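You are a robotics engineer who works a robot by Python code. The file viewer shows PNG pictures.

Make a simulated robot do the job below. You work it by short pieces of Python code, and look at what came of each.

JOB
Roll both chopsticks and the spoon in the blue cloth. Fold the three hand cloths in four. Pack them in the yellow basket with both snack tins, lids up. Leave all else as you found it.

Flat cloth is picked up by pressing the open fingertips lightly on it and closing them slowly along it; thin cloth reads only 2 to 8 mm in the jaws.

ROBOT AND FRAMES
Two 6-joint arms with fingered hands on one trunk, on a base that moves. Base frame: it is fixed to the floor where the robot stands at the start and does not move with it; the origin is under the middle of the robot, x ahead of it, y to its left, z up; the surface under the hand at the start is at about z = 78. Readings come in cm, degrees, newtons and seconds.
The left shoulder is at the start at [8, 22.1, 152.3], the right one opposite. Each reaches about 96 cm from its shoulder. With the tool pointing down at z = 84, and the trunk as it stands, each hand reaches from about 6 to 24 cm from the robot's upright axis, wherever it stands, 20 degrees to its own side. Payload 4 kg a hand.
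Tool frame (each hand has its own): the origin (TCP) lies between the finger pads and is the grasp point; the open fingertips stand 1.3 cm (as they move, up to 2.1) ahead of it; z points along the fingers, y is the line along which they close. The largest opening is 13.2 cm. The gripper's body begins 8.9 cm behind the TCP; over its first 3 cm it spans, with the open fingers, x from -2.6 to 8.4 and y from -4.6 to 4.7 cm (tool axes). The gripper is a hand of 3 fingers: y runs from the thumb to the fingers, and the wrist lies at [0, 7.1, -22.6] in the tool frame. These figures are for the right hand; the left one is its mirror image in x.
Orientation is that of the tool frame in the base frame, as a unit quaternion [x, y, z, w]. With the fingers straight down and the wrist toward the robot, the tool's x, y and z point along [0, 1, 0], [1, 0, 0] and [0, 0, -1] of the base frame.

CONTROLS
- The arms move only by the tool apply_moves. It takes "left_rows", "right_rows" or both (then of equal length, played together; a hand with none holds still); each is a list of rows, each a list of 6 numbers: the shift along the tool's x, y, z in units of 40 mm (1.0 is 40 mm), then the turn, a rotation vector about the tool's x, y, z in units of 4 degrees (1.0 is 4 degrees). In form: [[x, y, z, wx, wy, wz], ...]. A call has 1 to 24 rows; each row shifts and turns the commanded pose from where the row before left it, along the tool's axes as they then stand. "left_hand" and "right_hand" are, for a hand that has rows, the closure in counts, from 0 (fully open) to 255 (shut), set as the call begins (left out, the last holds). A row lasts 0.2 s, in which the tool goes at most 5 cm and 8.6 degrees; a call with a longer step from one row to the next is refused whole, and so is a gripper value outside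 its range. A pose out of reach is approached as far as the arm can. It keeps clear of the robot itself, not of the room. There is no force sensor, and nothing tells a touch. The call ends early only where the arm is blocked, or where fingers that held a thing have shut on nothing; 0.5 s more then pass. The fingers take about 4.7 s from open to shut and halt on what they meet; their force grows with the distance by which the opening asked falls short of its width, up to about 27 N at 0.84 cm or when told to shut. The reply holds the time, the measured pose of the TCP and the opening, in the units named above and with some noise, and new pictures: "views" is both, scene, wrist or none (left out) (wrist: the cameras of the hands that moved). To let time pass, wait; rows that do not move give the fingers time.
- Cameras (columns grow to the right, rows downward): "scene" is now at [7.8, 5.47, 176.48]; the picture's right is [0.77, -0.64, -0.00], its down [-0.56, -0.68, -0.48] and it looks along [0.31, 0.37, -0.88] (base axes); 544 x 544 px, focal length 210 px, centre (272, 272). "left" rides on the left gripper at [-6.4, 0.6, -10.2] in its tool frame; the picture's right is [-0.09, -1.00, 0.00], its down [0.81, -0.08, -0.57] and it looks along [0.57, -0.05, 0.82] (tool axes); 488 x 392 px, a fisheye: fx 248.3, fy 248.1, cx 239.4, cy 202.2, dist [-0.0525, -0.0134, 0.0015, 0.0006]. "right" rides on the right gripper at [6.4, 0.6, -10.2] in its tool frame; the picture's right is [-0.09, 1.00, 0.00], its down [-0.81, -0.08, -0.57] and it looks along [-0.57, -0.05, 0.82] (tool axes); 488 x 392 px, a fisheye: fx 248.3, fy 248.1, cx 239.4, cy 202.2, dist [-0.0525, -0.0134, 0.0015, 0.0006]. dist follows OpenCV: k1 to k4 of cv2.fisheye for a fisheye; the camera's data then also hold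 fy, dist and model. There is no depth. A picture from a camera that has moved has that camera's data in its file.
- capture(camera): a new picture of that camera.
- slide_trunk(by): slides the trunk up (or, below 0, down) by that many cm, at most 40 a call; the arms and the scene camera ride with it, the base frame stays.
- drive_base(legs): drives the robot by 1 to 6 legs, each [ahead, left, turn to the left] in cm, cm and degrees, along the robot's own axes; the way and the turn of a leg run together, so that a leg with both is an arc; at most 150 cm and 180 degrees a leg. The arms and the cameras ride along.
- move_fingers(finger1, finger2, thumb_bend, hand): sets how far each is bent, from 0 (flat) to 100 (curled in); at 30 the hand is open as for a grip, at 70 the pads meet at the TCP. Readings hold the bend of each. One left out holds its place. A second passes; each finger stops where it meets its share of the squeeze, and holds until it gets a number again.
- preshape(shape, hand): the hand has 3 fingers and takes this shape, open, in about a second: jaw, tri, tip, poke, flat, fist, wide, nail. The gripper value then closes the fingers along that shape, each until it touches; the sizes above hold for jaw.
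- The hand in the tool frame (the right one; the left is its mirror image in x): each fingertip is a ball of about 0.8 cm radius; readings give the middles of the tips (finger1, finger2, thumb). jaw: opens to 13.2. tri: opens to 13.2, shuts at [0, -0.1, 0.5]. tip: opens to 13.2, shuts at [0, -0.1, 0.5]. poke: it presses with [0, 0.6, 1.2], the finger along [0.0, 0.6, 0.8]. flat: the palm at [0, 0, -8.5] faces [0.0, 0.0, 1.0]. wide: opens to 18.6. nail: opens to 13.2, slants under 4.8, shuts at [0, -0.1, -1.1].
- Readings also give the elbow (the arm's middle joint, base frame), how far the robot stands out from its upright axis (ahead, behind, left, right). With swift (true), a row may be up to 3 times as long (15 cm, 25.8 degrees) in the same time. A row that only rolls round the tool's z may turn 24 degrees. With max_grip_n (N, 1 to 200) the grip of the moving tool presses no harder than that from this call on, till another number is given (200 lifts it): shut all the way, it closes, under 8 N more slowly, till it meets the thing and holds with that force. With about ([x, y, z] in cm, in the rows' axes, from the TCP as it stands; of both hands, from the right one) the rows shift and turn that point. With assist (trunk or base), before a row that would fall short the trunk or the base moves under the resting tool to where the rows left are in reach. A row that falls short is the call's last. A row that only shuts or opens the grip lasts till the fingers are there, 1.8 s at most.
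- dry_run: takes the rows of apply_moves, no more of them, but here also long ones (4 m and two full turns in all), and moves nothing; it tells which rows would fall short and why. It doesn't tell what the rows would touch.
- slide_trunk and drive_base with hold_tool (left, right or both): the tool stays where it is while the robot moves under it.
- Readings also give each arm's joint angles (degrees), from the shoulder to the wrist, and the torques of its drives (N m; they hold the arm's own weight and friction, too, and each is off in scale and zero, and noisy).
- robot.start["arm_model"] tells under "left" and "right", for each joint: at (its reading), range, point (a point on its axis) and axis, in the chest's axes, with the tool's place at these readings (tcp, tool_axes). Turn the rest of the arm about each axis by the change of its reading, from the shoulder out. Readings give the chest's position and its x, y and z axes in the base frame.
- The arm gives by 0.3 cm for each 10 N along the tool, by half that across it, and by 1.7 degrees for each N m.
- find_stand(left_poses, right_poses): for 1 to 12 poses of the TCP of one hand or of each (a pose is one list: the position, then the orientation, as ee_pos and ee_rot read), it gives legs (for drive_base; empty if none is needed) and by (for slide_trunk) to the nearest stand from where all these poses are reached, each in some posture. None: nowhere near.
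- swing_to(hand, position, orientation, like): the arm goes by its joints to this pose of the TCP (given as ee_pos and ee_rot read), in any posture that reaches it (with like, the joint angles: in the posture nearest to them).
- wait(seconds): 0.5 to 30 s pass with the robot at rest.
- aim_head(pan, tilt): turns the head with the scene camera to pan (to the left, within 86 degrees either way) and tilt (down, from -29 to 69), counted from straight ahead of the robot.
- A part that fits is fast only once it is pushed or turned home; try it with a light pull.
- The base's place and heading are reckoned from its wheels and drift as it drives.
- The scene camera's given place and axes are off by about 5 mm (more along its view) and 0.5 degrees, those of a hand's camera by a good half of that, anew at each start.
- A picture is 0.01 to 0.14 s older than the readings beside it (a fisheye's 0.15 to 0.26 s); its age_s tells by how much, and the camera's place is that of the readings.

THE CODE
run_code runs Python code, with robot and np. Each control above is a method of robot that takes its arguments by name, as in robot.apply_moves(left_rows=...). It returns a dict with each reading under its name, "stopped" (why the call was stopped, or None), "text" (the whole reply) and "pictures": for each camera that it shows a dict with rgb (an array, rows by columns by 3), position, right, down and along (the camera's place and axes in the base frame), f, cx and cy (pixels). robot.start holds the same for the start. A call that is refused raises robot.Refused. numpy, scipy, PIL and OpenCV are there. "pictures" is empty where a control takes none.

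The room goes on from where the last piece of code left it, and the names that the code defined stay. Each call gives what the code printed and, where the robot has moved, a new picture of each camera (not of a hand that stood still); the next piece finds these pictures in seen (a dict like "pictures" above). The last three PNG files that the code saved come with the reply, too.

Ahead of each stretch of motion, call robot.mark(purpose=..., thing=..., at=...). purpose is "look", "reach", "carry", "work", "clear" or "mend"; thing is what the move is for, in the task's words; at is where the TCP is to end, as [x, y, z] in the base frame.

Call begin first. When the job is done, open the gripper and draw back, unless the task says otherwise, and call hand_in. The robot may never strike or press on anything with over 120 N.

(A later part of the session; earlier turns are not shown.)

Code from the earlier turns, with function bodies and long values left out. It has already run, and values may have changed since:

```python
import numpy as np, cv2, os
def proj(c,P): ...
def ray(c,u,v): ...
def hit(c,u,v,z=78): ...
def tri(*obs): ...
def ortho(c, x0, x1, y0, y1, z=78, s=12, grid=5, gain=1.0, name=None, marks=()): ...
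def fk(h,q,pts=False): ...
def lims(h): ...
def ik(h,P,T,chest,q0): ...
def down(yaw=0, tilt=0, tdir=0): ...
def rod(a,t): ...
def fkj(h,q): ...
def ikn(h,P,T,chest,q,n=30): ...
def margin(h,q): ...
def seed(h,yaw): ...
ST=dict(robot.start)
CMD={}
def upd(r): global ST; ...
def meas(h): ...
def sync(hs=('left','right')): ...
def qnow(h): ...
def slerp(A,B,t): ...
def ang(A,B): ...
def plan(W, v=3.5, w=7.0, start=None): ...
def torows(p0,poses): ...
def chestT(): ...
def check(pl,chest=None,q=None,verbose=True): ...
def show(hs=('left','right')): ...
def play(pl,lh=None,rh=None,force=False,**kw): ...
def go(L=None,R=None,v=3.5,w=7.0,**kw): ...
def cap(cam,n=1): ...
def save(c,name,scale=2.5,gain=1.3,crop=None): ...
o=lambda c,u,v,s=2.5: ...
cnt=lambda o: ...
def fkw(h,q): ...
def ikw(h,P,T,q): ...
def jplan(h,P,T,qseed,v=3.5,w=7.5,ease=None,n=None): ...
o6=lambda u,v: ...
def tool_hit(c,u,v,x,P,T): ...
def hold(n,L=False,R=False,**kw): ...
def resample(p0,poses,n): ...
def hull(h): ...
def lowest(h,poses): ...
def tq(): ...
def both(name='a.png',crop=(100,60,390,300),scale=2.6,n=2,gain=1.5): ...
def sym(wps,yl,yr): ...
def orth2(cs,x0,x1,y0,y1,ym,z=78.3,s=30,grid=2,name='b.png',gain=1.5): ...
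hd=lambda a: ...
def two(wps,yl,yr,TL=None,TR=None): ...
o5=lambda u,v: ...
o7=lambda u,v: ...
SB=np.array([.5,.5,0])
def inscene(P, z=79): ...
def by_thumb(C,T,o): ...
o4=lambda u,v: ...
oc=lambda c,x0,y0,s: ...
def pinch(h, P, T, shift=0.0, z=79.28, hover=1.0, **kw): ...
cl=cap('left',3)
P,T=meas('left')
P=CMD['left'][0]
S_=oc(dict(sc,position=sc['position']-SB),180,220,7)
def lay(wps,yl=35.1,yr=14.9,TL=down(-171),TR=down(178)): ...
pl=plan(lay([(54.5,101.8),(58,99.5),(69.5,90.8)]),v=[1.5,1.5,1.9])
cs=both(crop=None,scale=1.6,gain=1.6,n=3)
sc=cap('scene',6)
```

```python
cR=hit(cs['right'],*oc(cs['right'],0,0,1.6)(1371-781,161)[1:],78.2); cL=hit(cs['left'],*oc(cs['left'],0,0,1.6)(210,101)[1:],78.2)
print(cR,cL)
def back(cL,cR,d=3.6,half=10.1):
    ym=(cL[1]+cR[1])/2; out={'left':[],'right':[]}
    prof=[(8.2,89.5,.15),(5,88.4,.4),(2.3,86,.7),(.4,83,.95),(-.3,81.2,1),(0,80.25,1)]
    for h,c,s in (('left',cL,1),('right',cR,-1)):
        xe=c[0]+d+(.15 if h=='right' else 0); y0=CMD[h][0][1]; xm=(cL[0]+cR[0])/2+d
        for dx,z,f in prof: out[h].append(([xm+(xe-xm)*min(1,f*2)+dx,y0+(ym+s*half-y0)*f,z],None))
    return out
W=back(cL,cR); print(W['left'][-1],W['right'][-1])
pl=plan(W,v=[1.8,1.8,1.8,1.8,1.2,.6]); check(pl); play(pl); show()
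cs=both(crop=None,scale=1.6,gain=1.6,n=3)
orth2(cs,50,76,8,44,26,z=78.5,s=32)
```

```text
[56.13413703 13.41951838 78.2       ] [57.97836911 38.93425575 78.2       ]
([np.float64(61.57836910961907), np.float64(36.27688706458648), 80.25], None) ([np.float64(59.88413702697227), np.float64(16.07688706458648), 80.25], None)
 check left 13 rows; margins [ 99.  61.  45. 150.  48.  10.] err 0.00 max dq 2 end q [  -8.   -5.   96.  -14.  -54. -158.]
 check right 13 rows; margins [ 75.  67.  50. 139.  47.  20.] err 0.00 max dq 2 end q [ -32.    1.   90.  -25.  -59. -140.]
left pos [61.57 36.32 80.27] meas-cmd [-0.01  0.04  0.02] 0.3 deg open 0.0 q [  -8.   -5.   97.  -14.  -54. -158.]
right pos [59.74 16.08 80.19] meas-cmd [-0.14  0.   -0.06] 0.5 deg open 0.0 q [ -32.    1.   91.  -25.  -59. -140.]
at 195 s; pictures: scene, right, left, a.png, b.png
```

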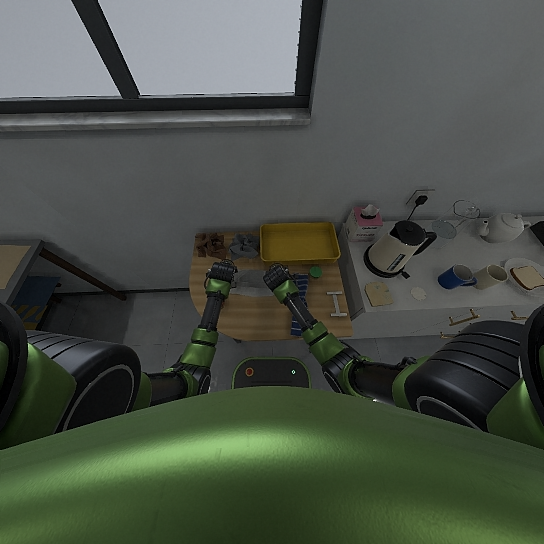

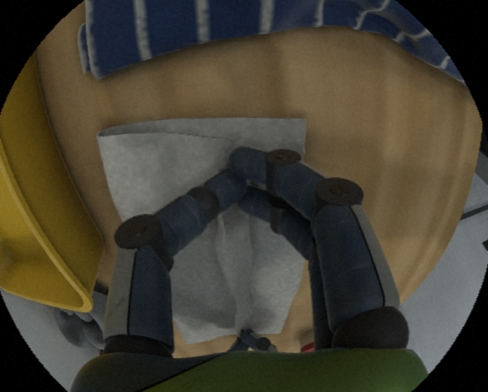

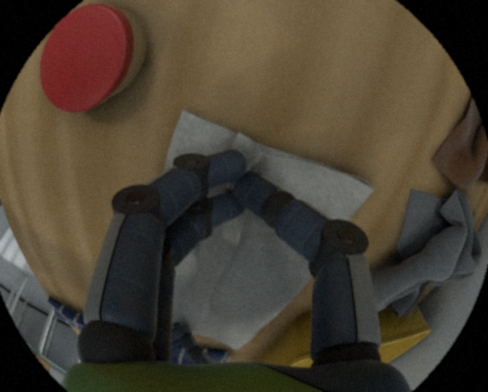

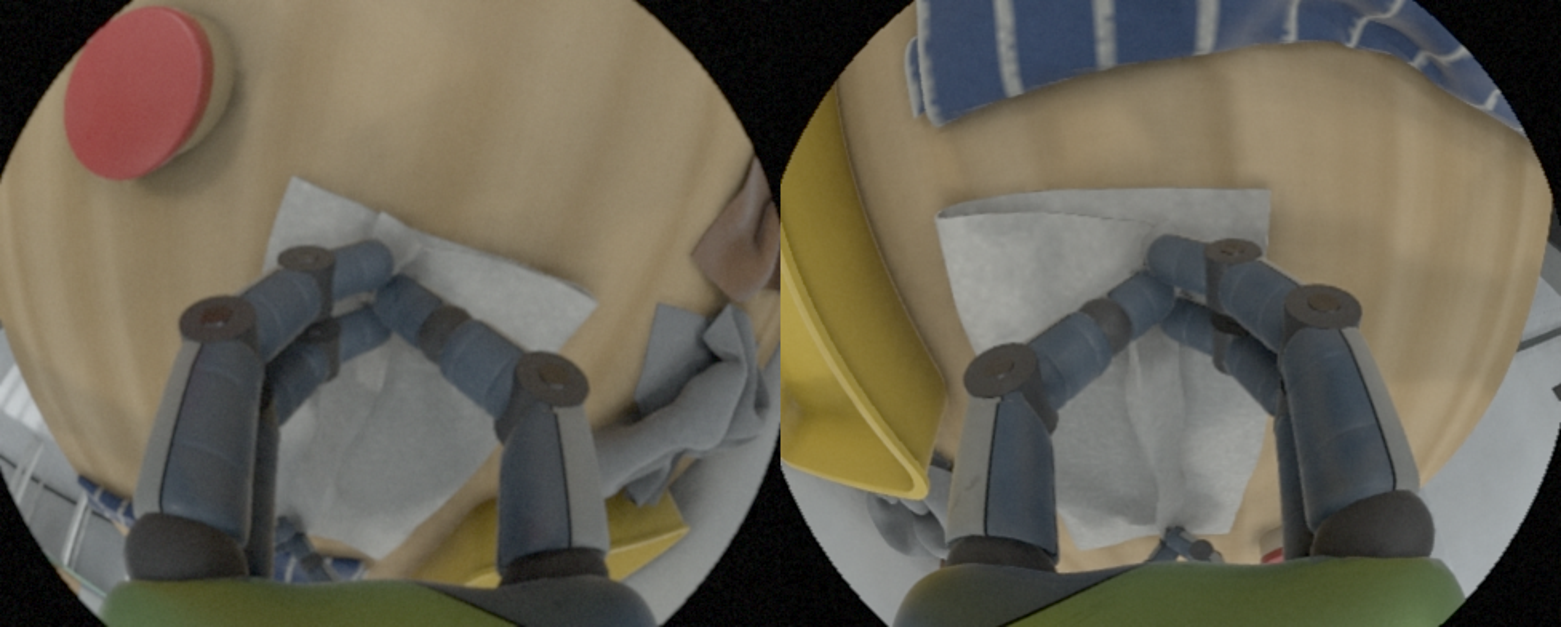

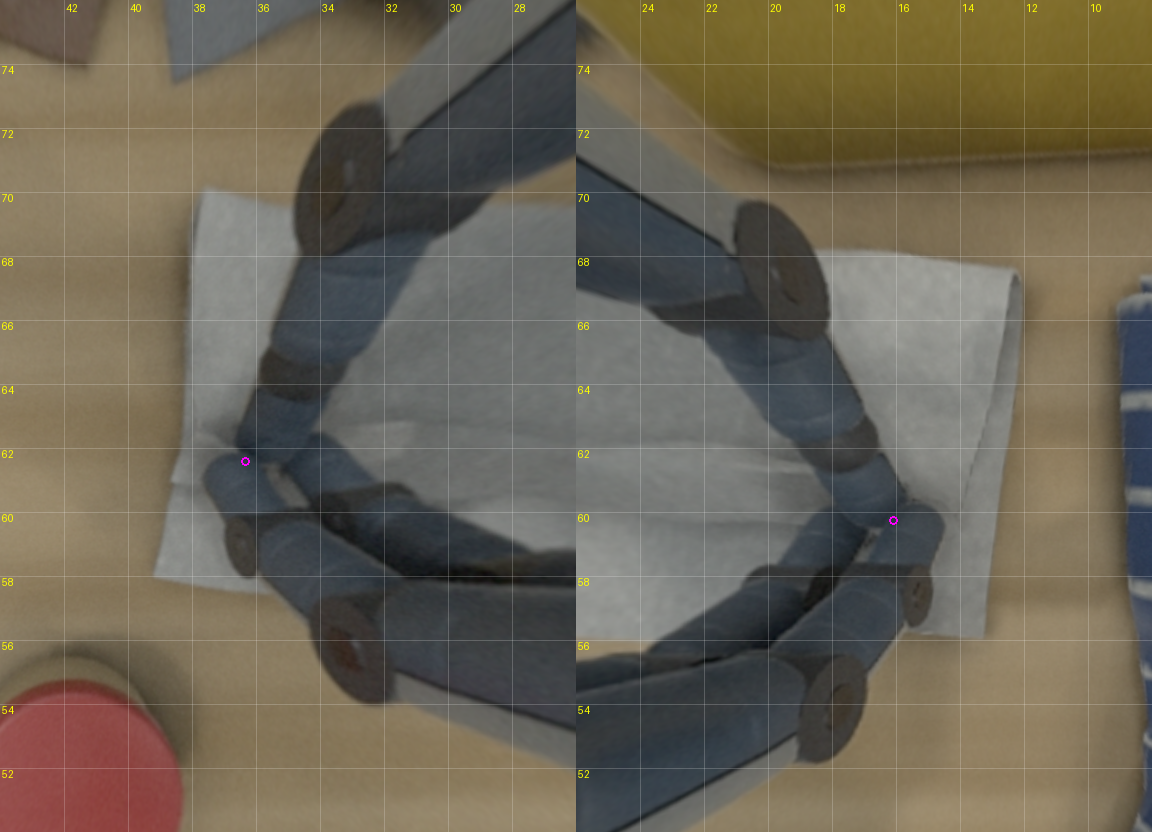

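```python
L,R=CMD['left'][0].copy(),CMD['right'][0].copy()
robot.mark(purpose='work',thing='smooth the edge of the white hand cloth',at=[float(x) for x in R+[-1.4,-.4,0]])
go(L=[(L+[-1.4,.1,-.1],None)],R=[(R+[-1.3,-.45,-.1],None)],v=.3,lh=cnt(2.8),rh=cnt(2.8)); show()
cs=both(crop=(120,80,380,340),scale=3,gain=1.4,n=4)
orth2(cs,50,76,8,44,26,z=78.5,s=32,gain=1.3)
```

```text
left pos [60.18 36.36 80.11] meas-cmd [ 0.   -0.02 -0.04] 0.4 deg open 2.98 q [  -8.   -7.   99.  -14.  -54. -158.]
right pos [58.45 15.61 80.15] meas-cmd [-0.13 -0.02  0.  ] 0.4 deg open 2.88 q [ -32.   -1.   93.  -25.  -59. -140.]
at 196 s; pictures: scene, right, left, a.png, b.png
```

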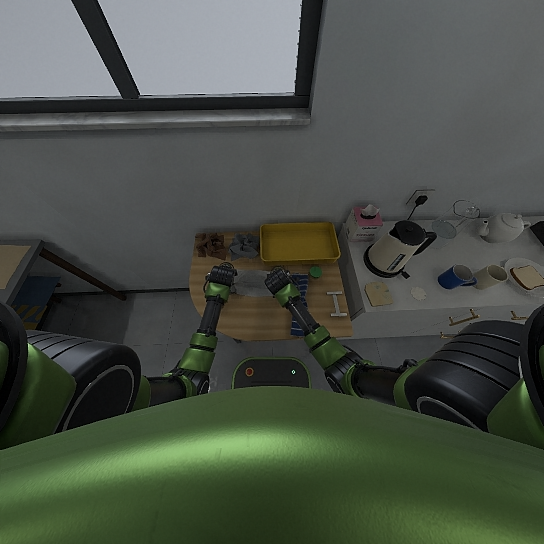

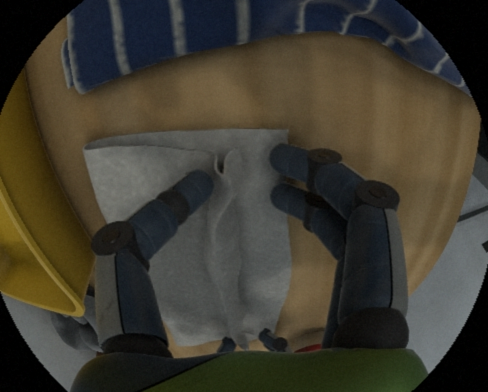

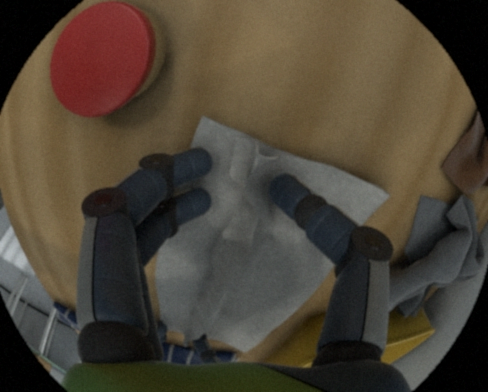

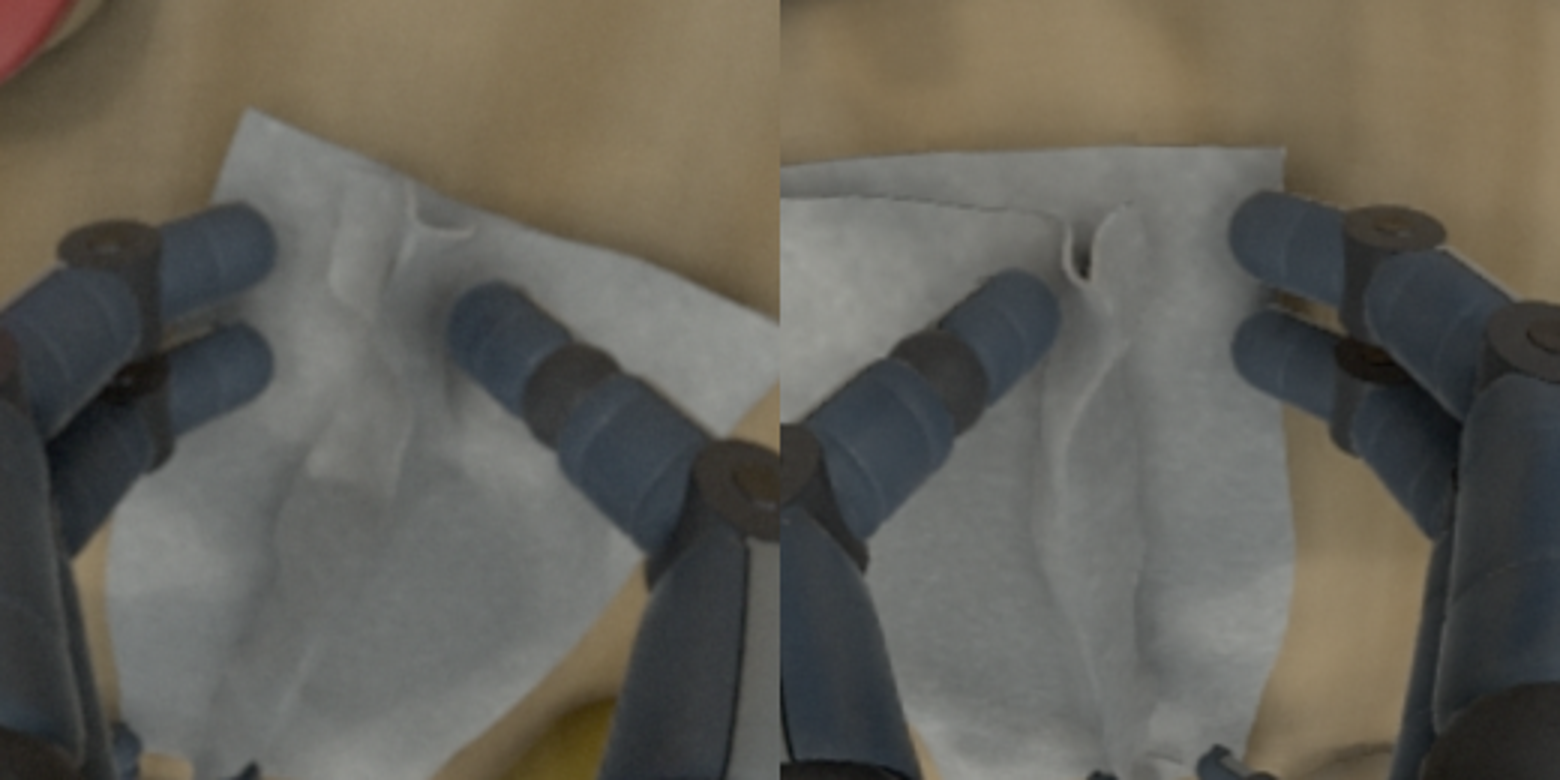

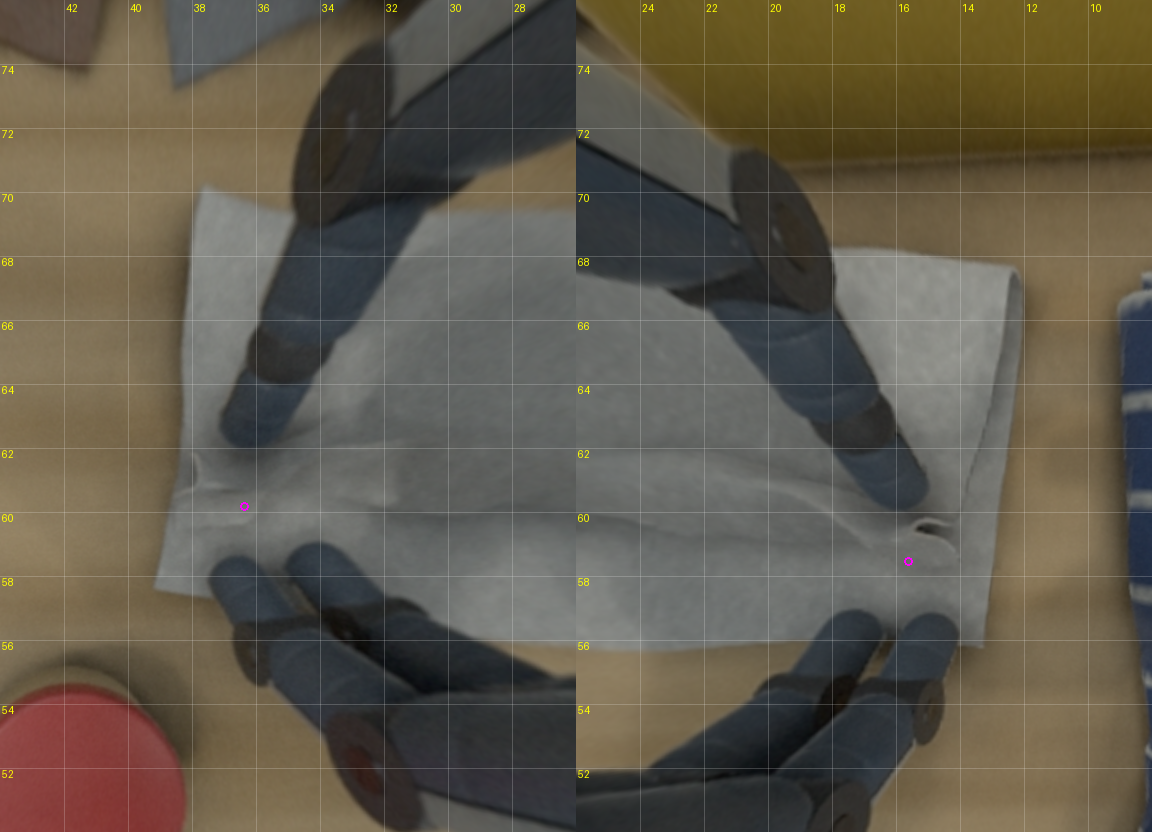

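```python
robot.mark(purpose='mend',thing='smooth the edge of the white hand cloth',at=[59,15.8,79.5])
go(L=[([60.6,36.4,81.3],None),([62.1,36.5,81.4],None)],R=[([59,15.7,81.3],None),([60.65,15.9,81.4],None)],v=[1.3,.9])
go(L=[([62.1,36.5,81.2],None),([62.1,36.5,79.45],None)],R=[([60.65,15.9,81.2],None),([60.65,15.9,79.45],None)],v=[.1,.6],lh=cnt(1.2),rh=cnt(1.2)); show()
both('c.png',crop=(120,80,380,340),scale=3,gain=1.4,n=2)
L,R=CMD['left'][0].copy(),CMD['right'][0].copy()
go(L=[(L+1.6*CMD['left'][1][:,1],None)],R=[(R+[-1.6,-.3,0],None)],v=.28,lh=cnt(4.4),rh=cnt(4.4)); show()
cs=both(crop=(120,80,380,340),scale=3,gain=1.4,n=4)
orth2(cs,50,76,8,44,26,z=78.5,s=32,gain=1.3)
```

```text
left pos [62.08 36.49 79.57] meas-cmd [-0.02 -0.01  0.12] 0.4 deg open 1.15 q [  -8.   -4.   95.  -14.  -52. -158.]
right pos [60.47 15.89 79.61] meas-cmd [-0.18 -0.01  0.16] 0.4 deg open 1.22 q [ -31.    2.   88.  -25.  -58. -140.]
left pos [60.51 36.23 79.51] meas-cmd [-0.01 -0.02  0.06] 0.3 deg open 1.82 q [  -9.   -6.   97.  -14.  -53. -157.]
right pos [58.95 15.6  79.49] meas-cmd [-0.1   0.    0.04] 0.4 deg open 1.87 q [ -32.   -0.   91.  -25.  -58. -139.]
at 201 s; pictures: scene, right, left, c.png, a.png, b.png
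```

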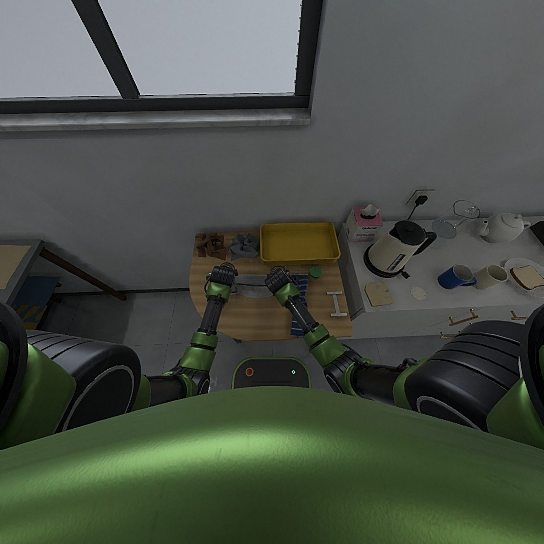

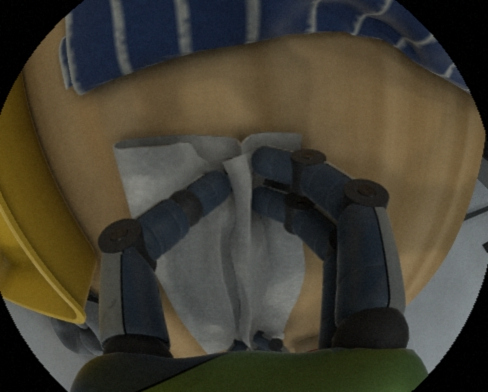

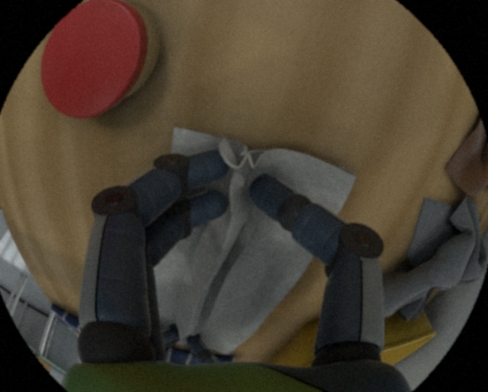

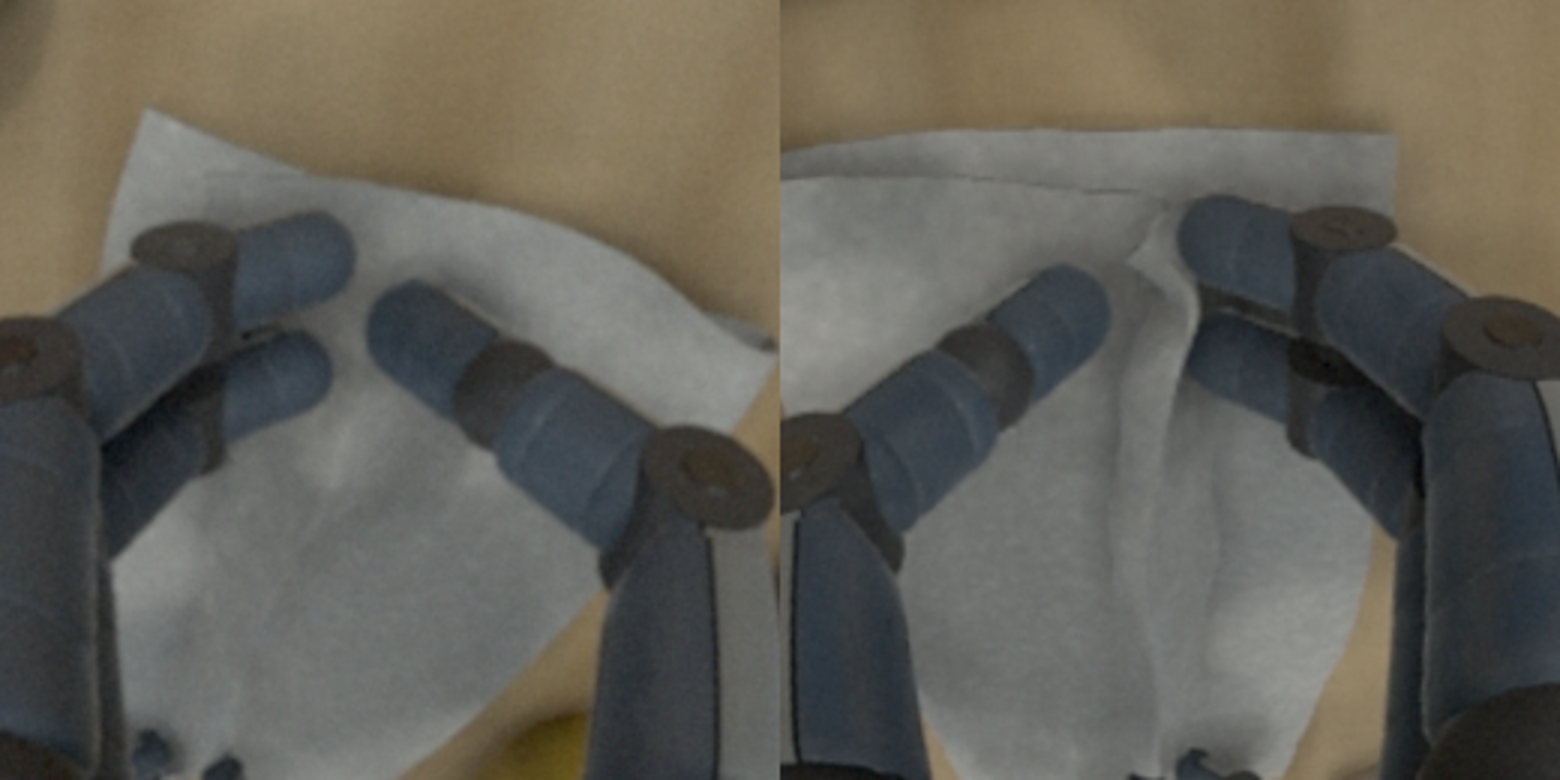

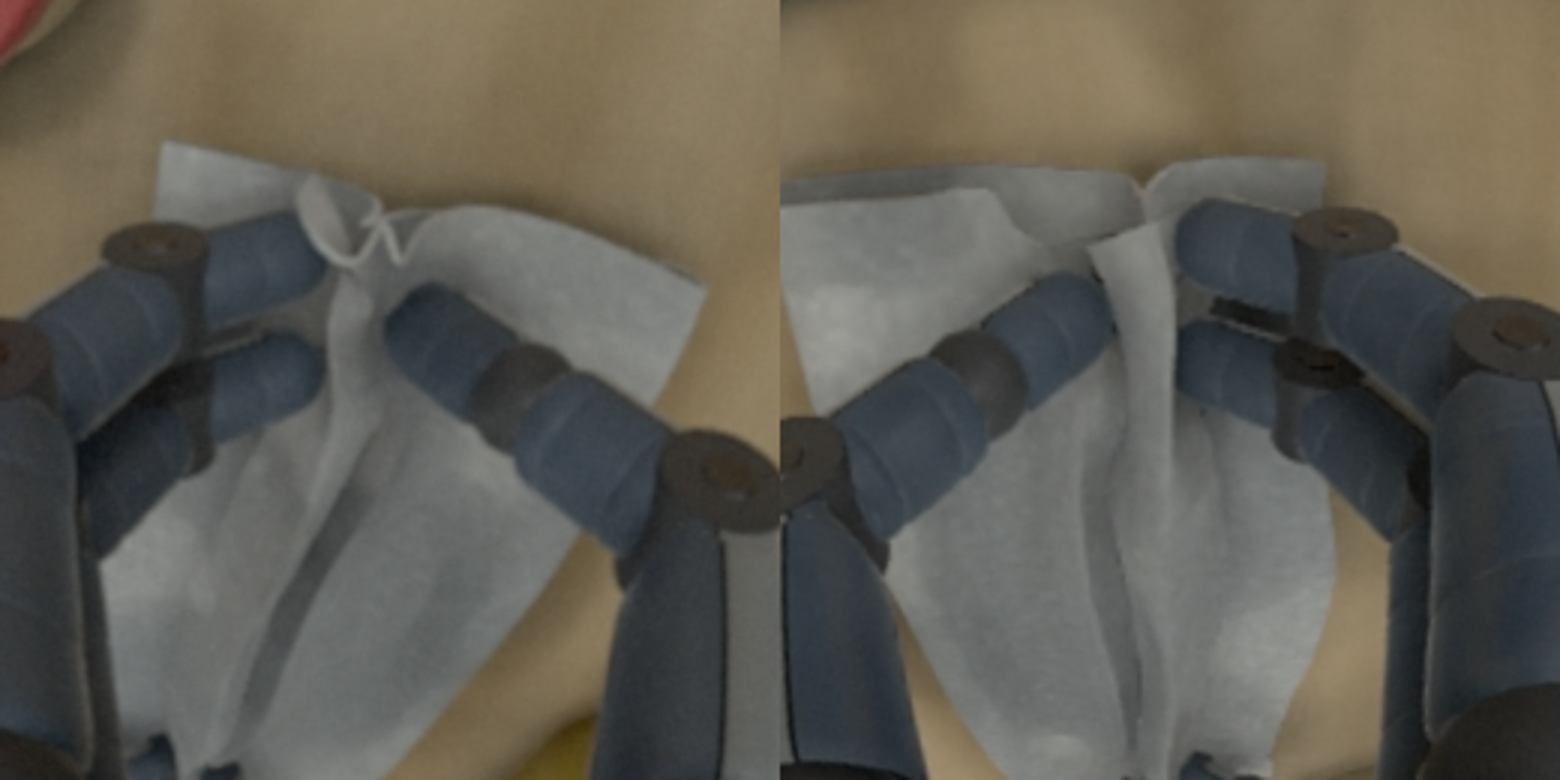

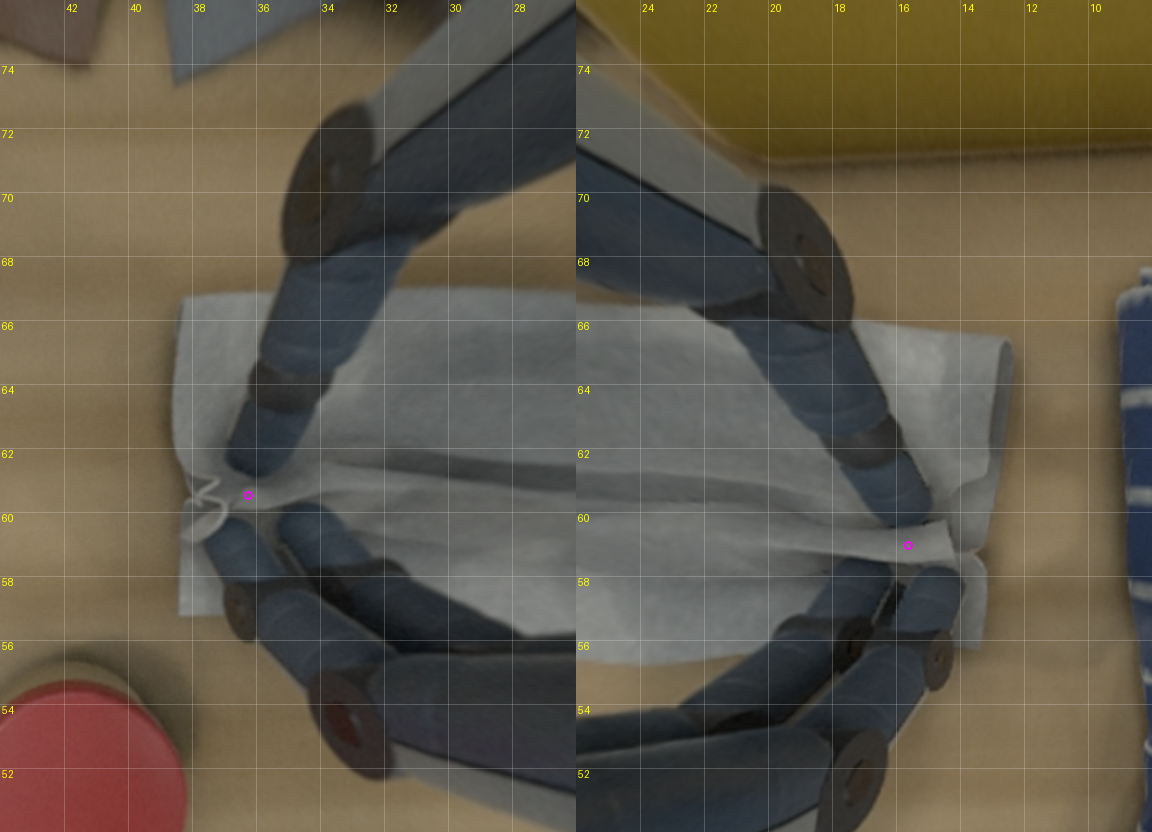

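```python
print(ST['left_fingertips'],ST['right_fingertips'],ST['left_bend'],ST['right_bend'])
robot.mark(purpose='mend',thing='the white hand cloth',at=[59,15.6,83])
L,R=CMD['left'][0].copy(),CMD['right'][0].copy()
go(L=[(L+[0,0,.9],None),(L+[0,0,3.5],None)],R=[(R+[0,0,.9],None),(R+[0,0,3.5],None)],v=[.3,1.3],lh=cnt(3.6),rh=cnt(3.6)); show()
cs=both(crop=(100,60,400,360),scale=2.6,gain=1.4,n=4)
orth2(cs,50,76,8,44,26,z=78.5,s=32,gain=1.3)
ortho(cap('scene',8),48,76,6,44,z=78.5,s=28,gain=1.5,grid=2,name='c.png')
```

```text
[[-1.16, 1.43, 0.4], [1.15, 1.46, 0.43], [0.01, -1.44, 0.21]] [[1.16, 1.49, 0.35], [-1.19, 1.09, 0.42], [0.01, -1.51, 0.16]] [67.0, 67.0, 65.0] [67.0, 69.0, 64.0]
left pos [60.46 36.23 82.93] meas-cmd [-0.06 -0.02 -0.02] 0.3 deg open 3.6 q [  -9.   -7.  103.  -13.  -58. -159.]
right pos [58.88 15.59 82.9 ] meas-cmd [-0.17 -0.01 -0.05] 0.4 deg open 3.6 q [ -32.   -1.   97.  -24.  -63. -142.]
at 203 s; pictures: scene, right, left, a.png, b.png, c.png
```

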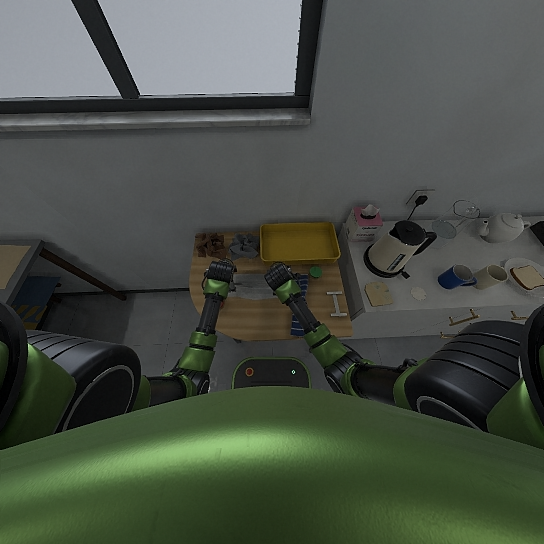

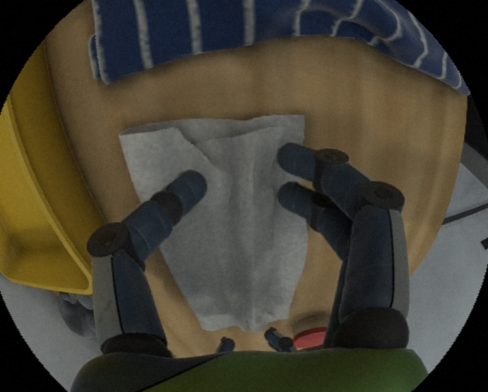

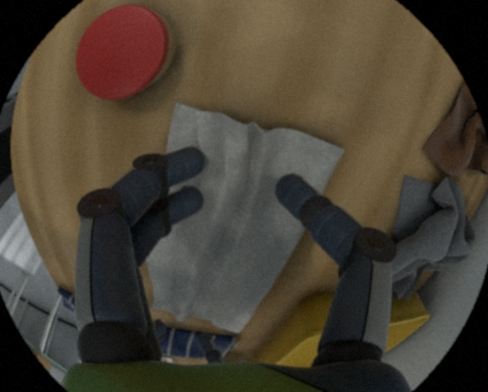

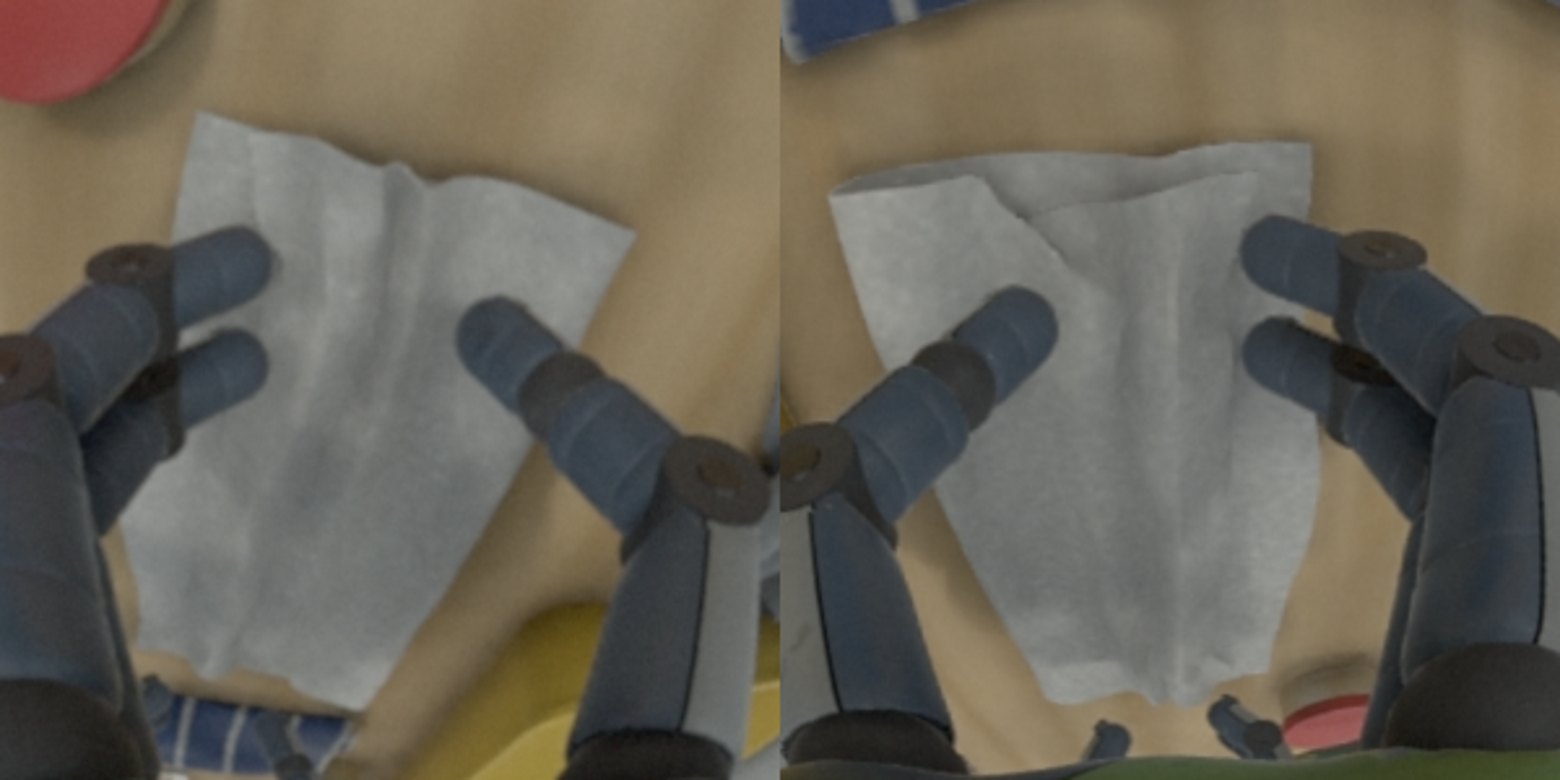

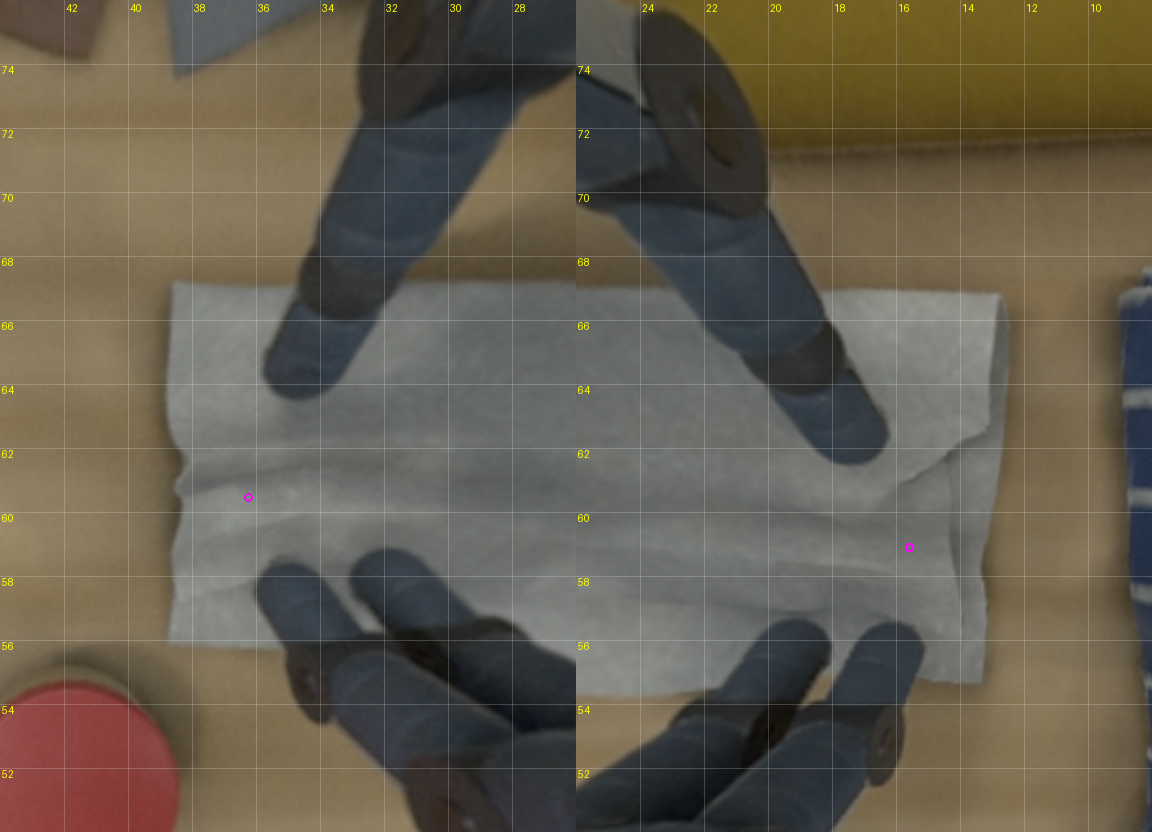

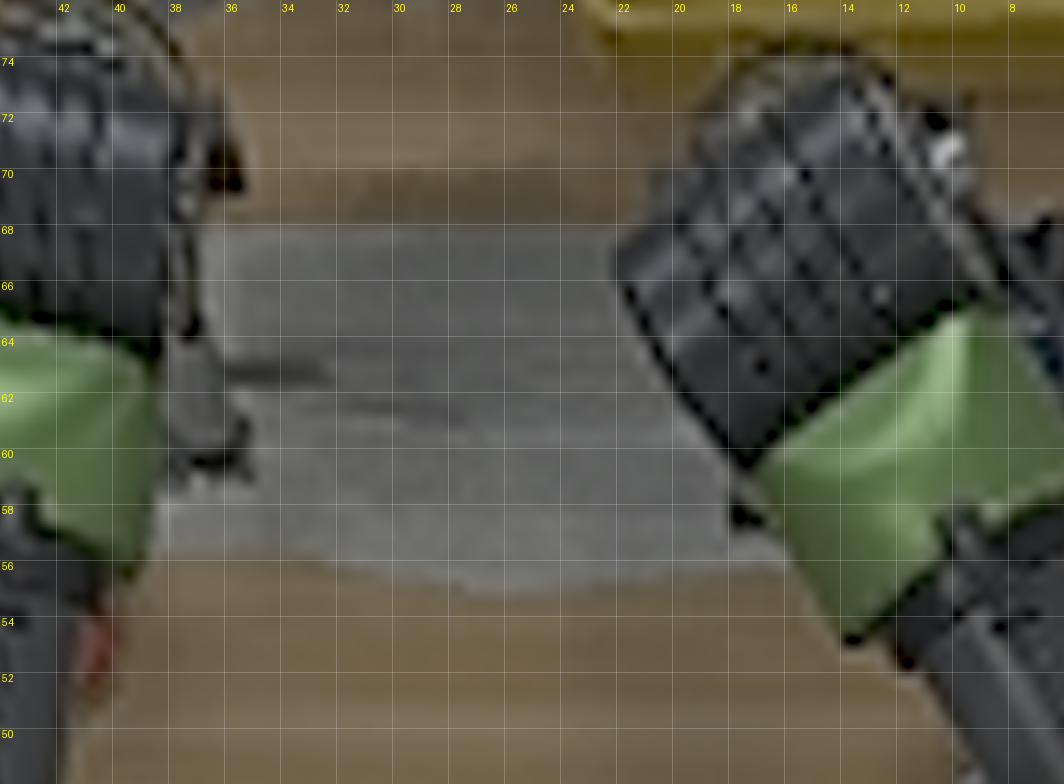

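```python
W={'left':[([61.8,27,83.5],down(-100)),([61.8,25.75,81.5],down(-90)),([61.8,25.75,79.4],None),([61.8,25.75,92],down(-105)),([54,18,92],down(-178)),([52,17.5,89],down(180,10,180)),([45,17.5,83.5],down(180,35,180)),([42,17.5,80.6],down(180,45,180))]}
pl=plan(W,v=3); ok,q=check(pl)
qq=qnow('left')
for P,T in W['left']:
    qq,e=ikw('left',P,T,qq); print(P,qq.round(),round(e,2))
```

```text
check left 38 rows; margins [20. 46. 33. 78.  3. 23.] err 0.01 max dq 12 end q [-87. -18.  89. -86. -85. -71.]
[61.8, 27, 83.5] [ -26.   11.   83.  -39. -104.  -80.] 0.0
[61.8, 25.75, 81.5] [ -27.   15.   75.  -37. -107.  -68.] 0.0
Traceback (most recent call last):
  File "code67", line 6, in <module>
    qq,e=ikw('left',P,T,qq); print(P,qq.round(),round(e,2))
         ~~~^^^^^^^^^^^^^^^
  File "code9", line 5, in ikw
    c,A=chestT(); return ikn(h,A.T@(np.array(P,float)-c),A.T@T,[0,0,0],q,n=80)
                                                         ~~~^~
ValueError: matmul: Input operand 1 does not have enough dimensions (has 0, gufunc core with signature (n?,k),(k,m?)->(n?,m?) requires 1)
at 203 s; pictures: none, as the robot has not moved
```

```python
robot.mark(purpose='reach',thing='middle of the half-folded white cloth',at=[61.8,25.75,79.4])
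pl=plan({'left':[([61.5,32,84.5],down(-140)),([61.8,25.75,82.5],down(-90))],'right':[([56,6,88],down(172)),([52,-4,91],down(165))]},v=2.6,w=7.5); check(pl)
d=robot.dry_run(left_rows=torows(CMD['left'],pl['left']),right_rows=torows(CMD['right'],pl['right'])); print(d['text'][:200]); assert 'every row' in d['text']
play(pl,lh=cnt(3.6)); show()
cl=cap('left',4); P,T=meas('left')
ortho(cl,50,72,8,44,z=78.4,s=36,gain=1.3,grid=2,name='b.png',marks=[P+T@np.array(t) for t in ST['left_fingertips']])
```

```text
check left 12 rows; margins [ 80.  61.  45. 124.   7.  22.] err 0.00 max dq 9 end q [ -27.   14.   77.  -37. -108.  -70.]
 check right 12 rows; margins [ 77.  48.  21. 141.  45.  11.] err 0.00 max dq 4 end q [  -4.  -18.  126.  -13.  -70. -161.]
every row is in reach
left fingertips at the last pose, as now bent (base frame): [[60.6, 23.2, 82.0], [63.0, 23.2, 82.0], [61.8, 28.5, 82.1]]
right fingertips at the last pose, as now bent (base fram
left pos [61.74 25.7  82.46] meas-cmd [-0.06 -0.05 -0.04] 0.4 deg open 3.6 q [ -27.   14.   78.  -37. -109.  -69.]
right pos [51.87 -4.03 90.99] meas-cmd [-0.13 -0.03 -0.01] 0.2 deg open 3.6 q [  -4.  -19.  127.  -12.  -70. -161.]
at 206 s; pictures: scene, right, left, b.png
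```

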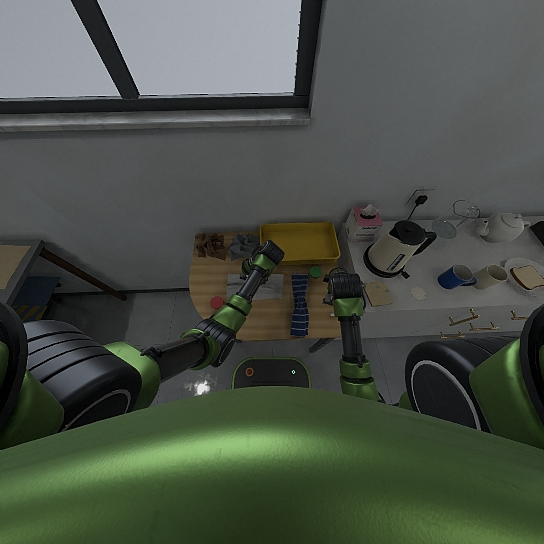

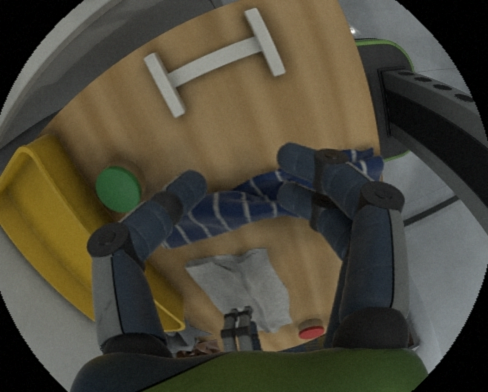

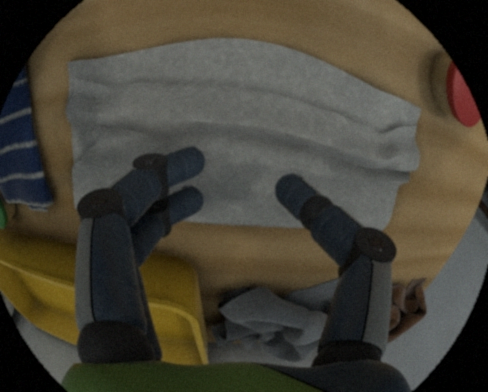

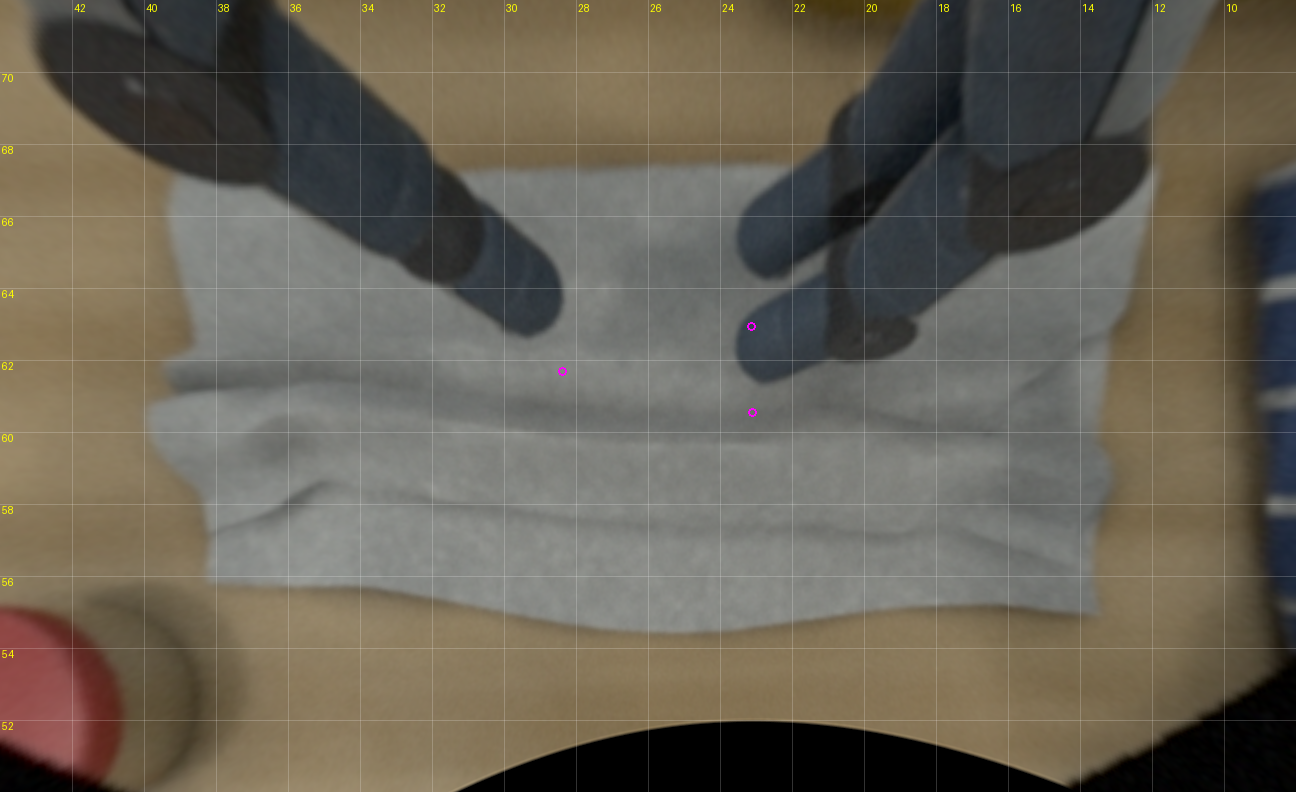

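```python
pinch('left',[61.7,25.95],down(-90),shift=0,z=79.33,hover=1.2)
robot.mark(purpose='work',thing='fold the white hand cloth in four',at=[42,29,80.6])
pl=plan({'left':[([61.7,25.95,81],None),([61.5,26.2,85],down(-97)),([59,28,92.5],down(-135)),([55,29.5,92.5],down(-172))]},v=[.85,1.5,2,2],w=7); check(pl); play(pl); show(['left']); print(ST['left_fingertips'])
cs=both(crop=None,scale=1.6,gain=1.6,n=3)
sc=cap('scene',6); save(sc,'b.png',scale=7,crop=(180,220,330,350),gain=1.7)
```

```text
left pos [61.76 25.89 79.55] meas-cmd [ 0.06 -0.06  0.22] 0.4 deg open 0.0 q [ -27.   14.   73.  -36. -104.  -66.]
[[-1.25, 0.25, 0.43], [1.2, 0.14, 0.45], [0.02, -0.87, 0.32]]
 check left 17 rows; margins [ 80.  56.  25. 123.   7.  21.] err 0.00 max dq 7 end q [ -22.  -10.  122.  -19.  -77. -151.]
left pos [54.97 29.43 92.5 ] meas-cmd [-0.03 -0.07  0.  ] 0.4 deg open 0.0 q [ -23.  -10.  122.  -20.  -77. -150.]
[[-1.23, 0.24, 0.41], [1.2, 0.14, 0.45], [0.02, -0.87, 0.32]]
at 216 s; pictures: scene, left, a.png, b.png
```

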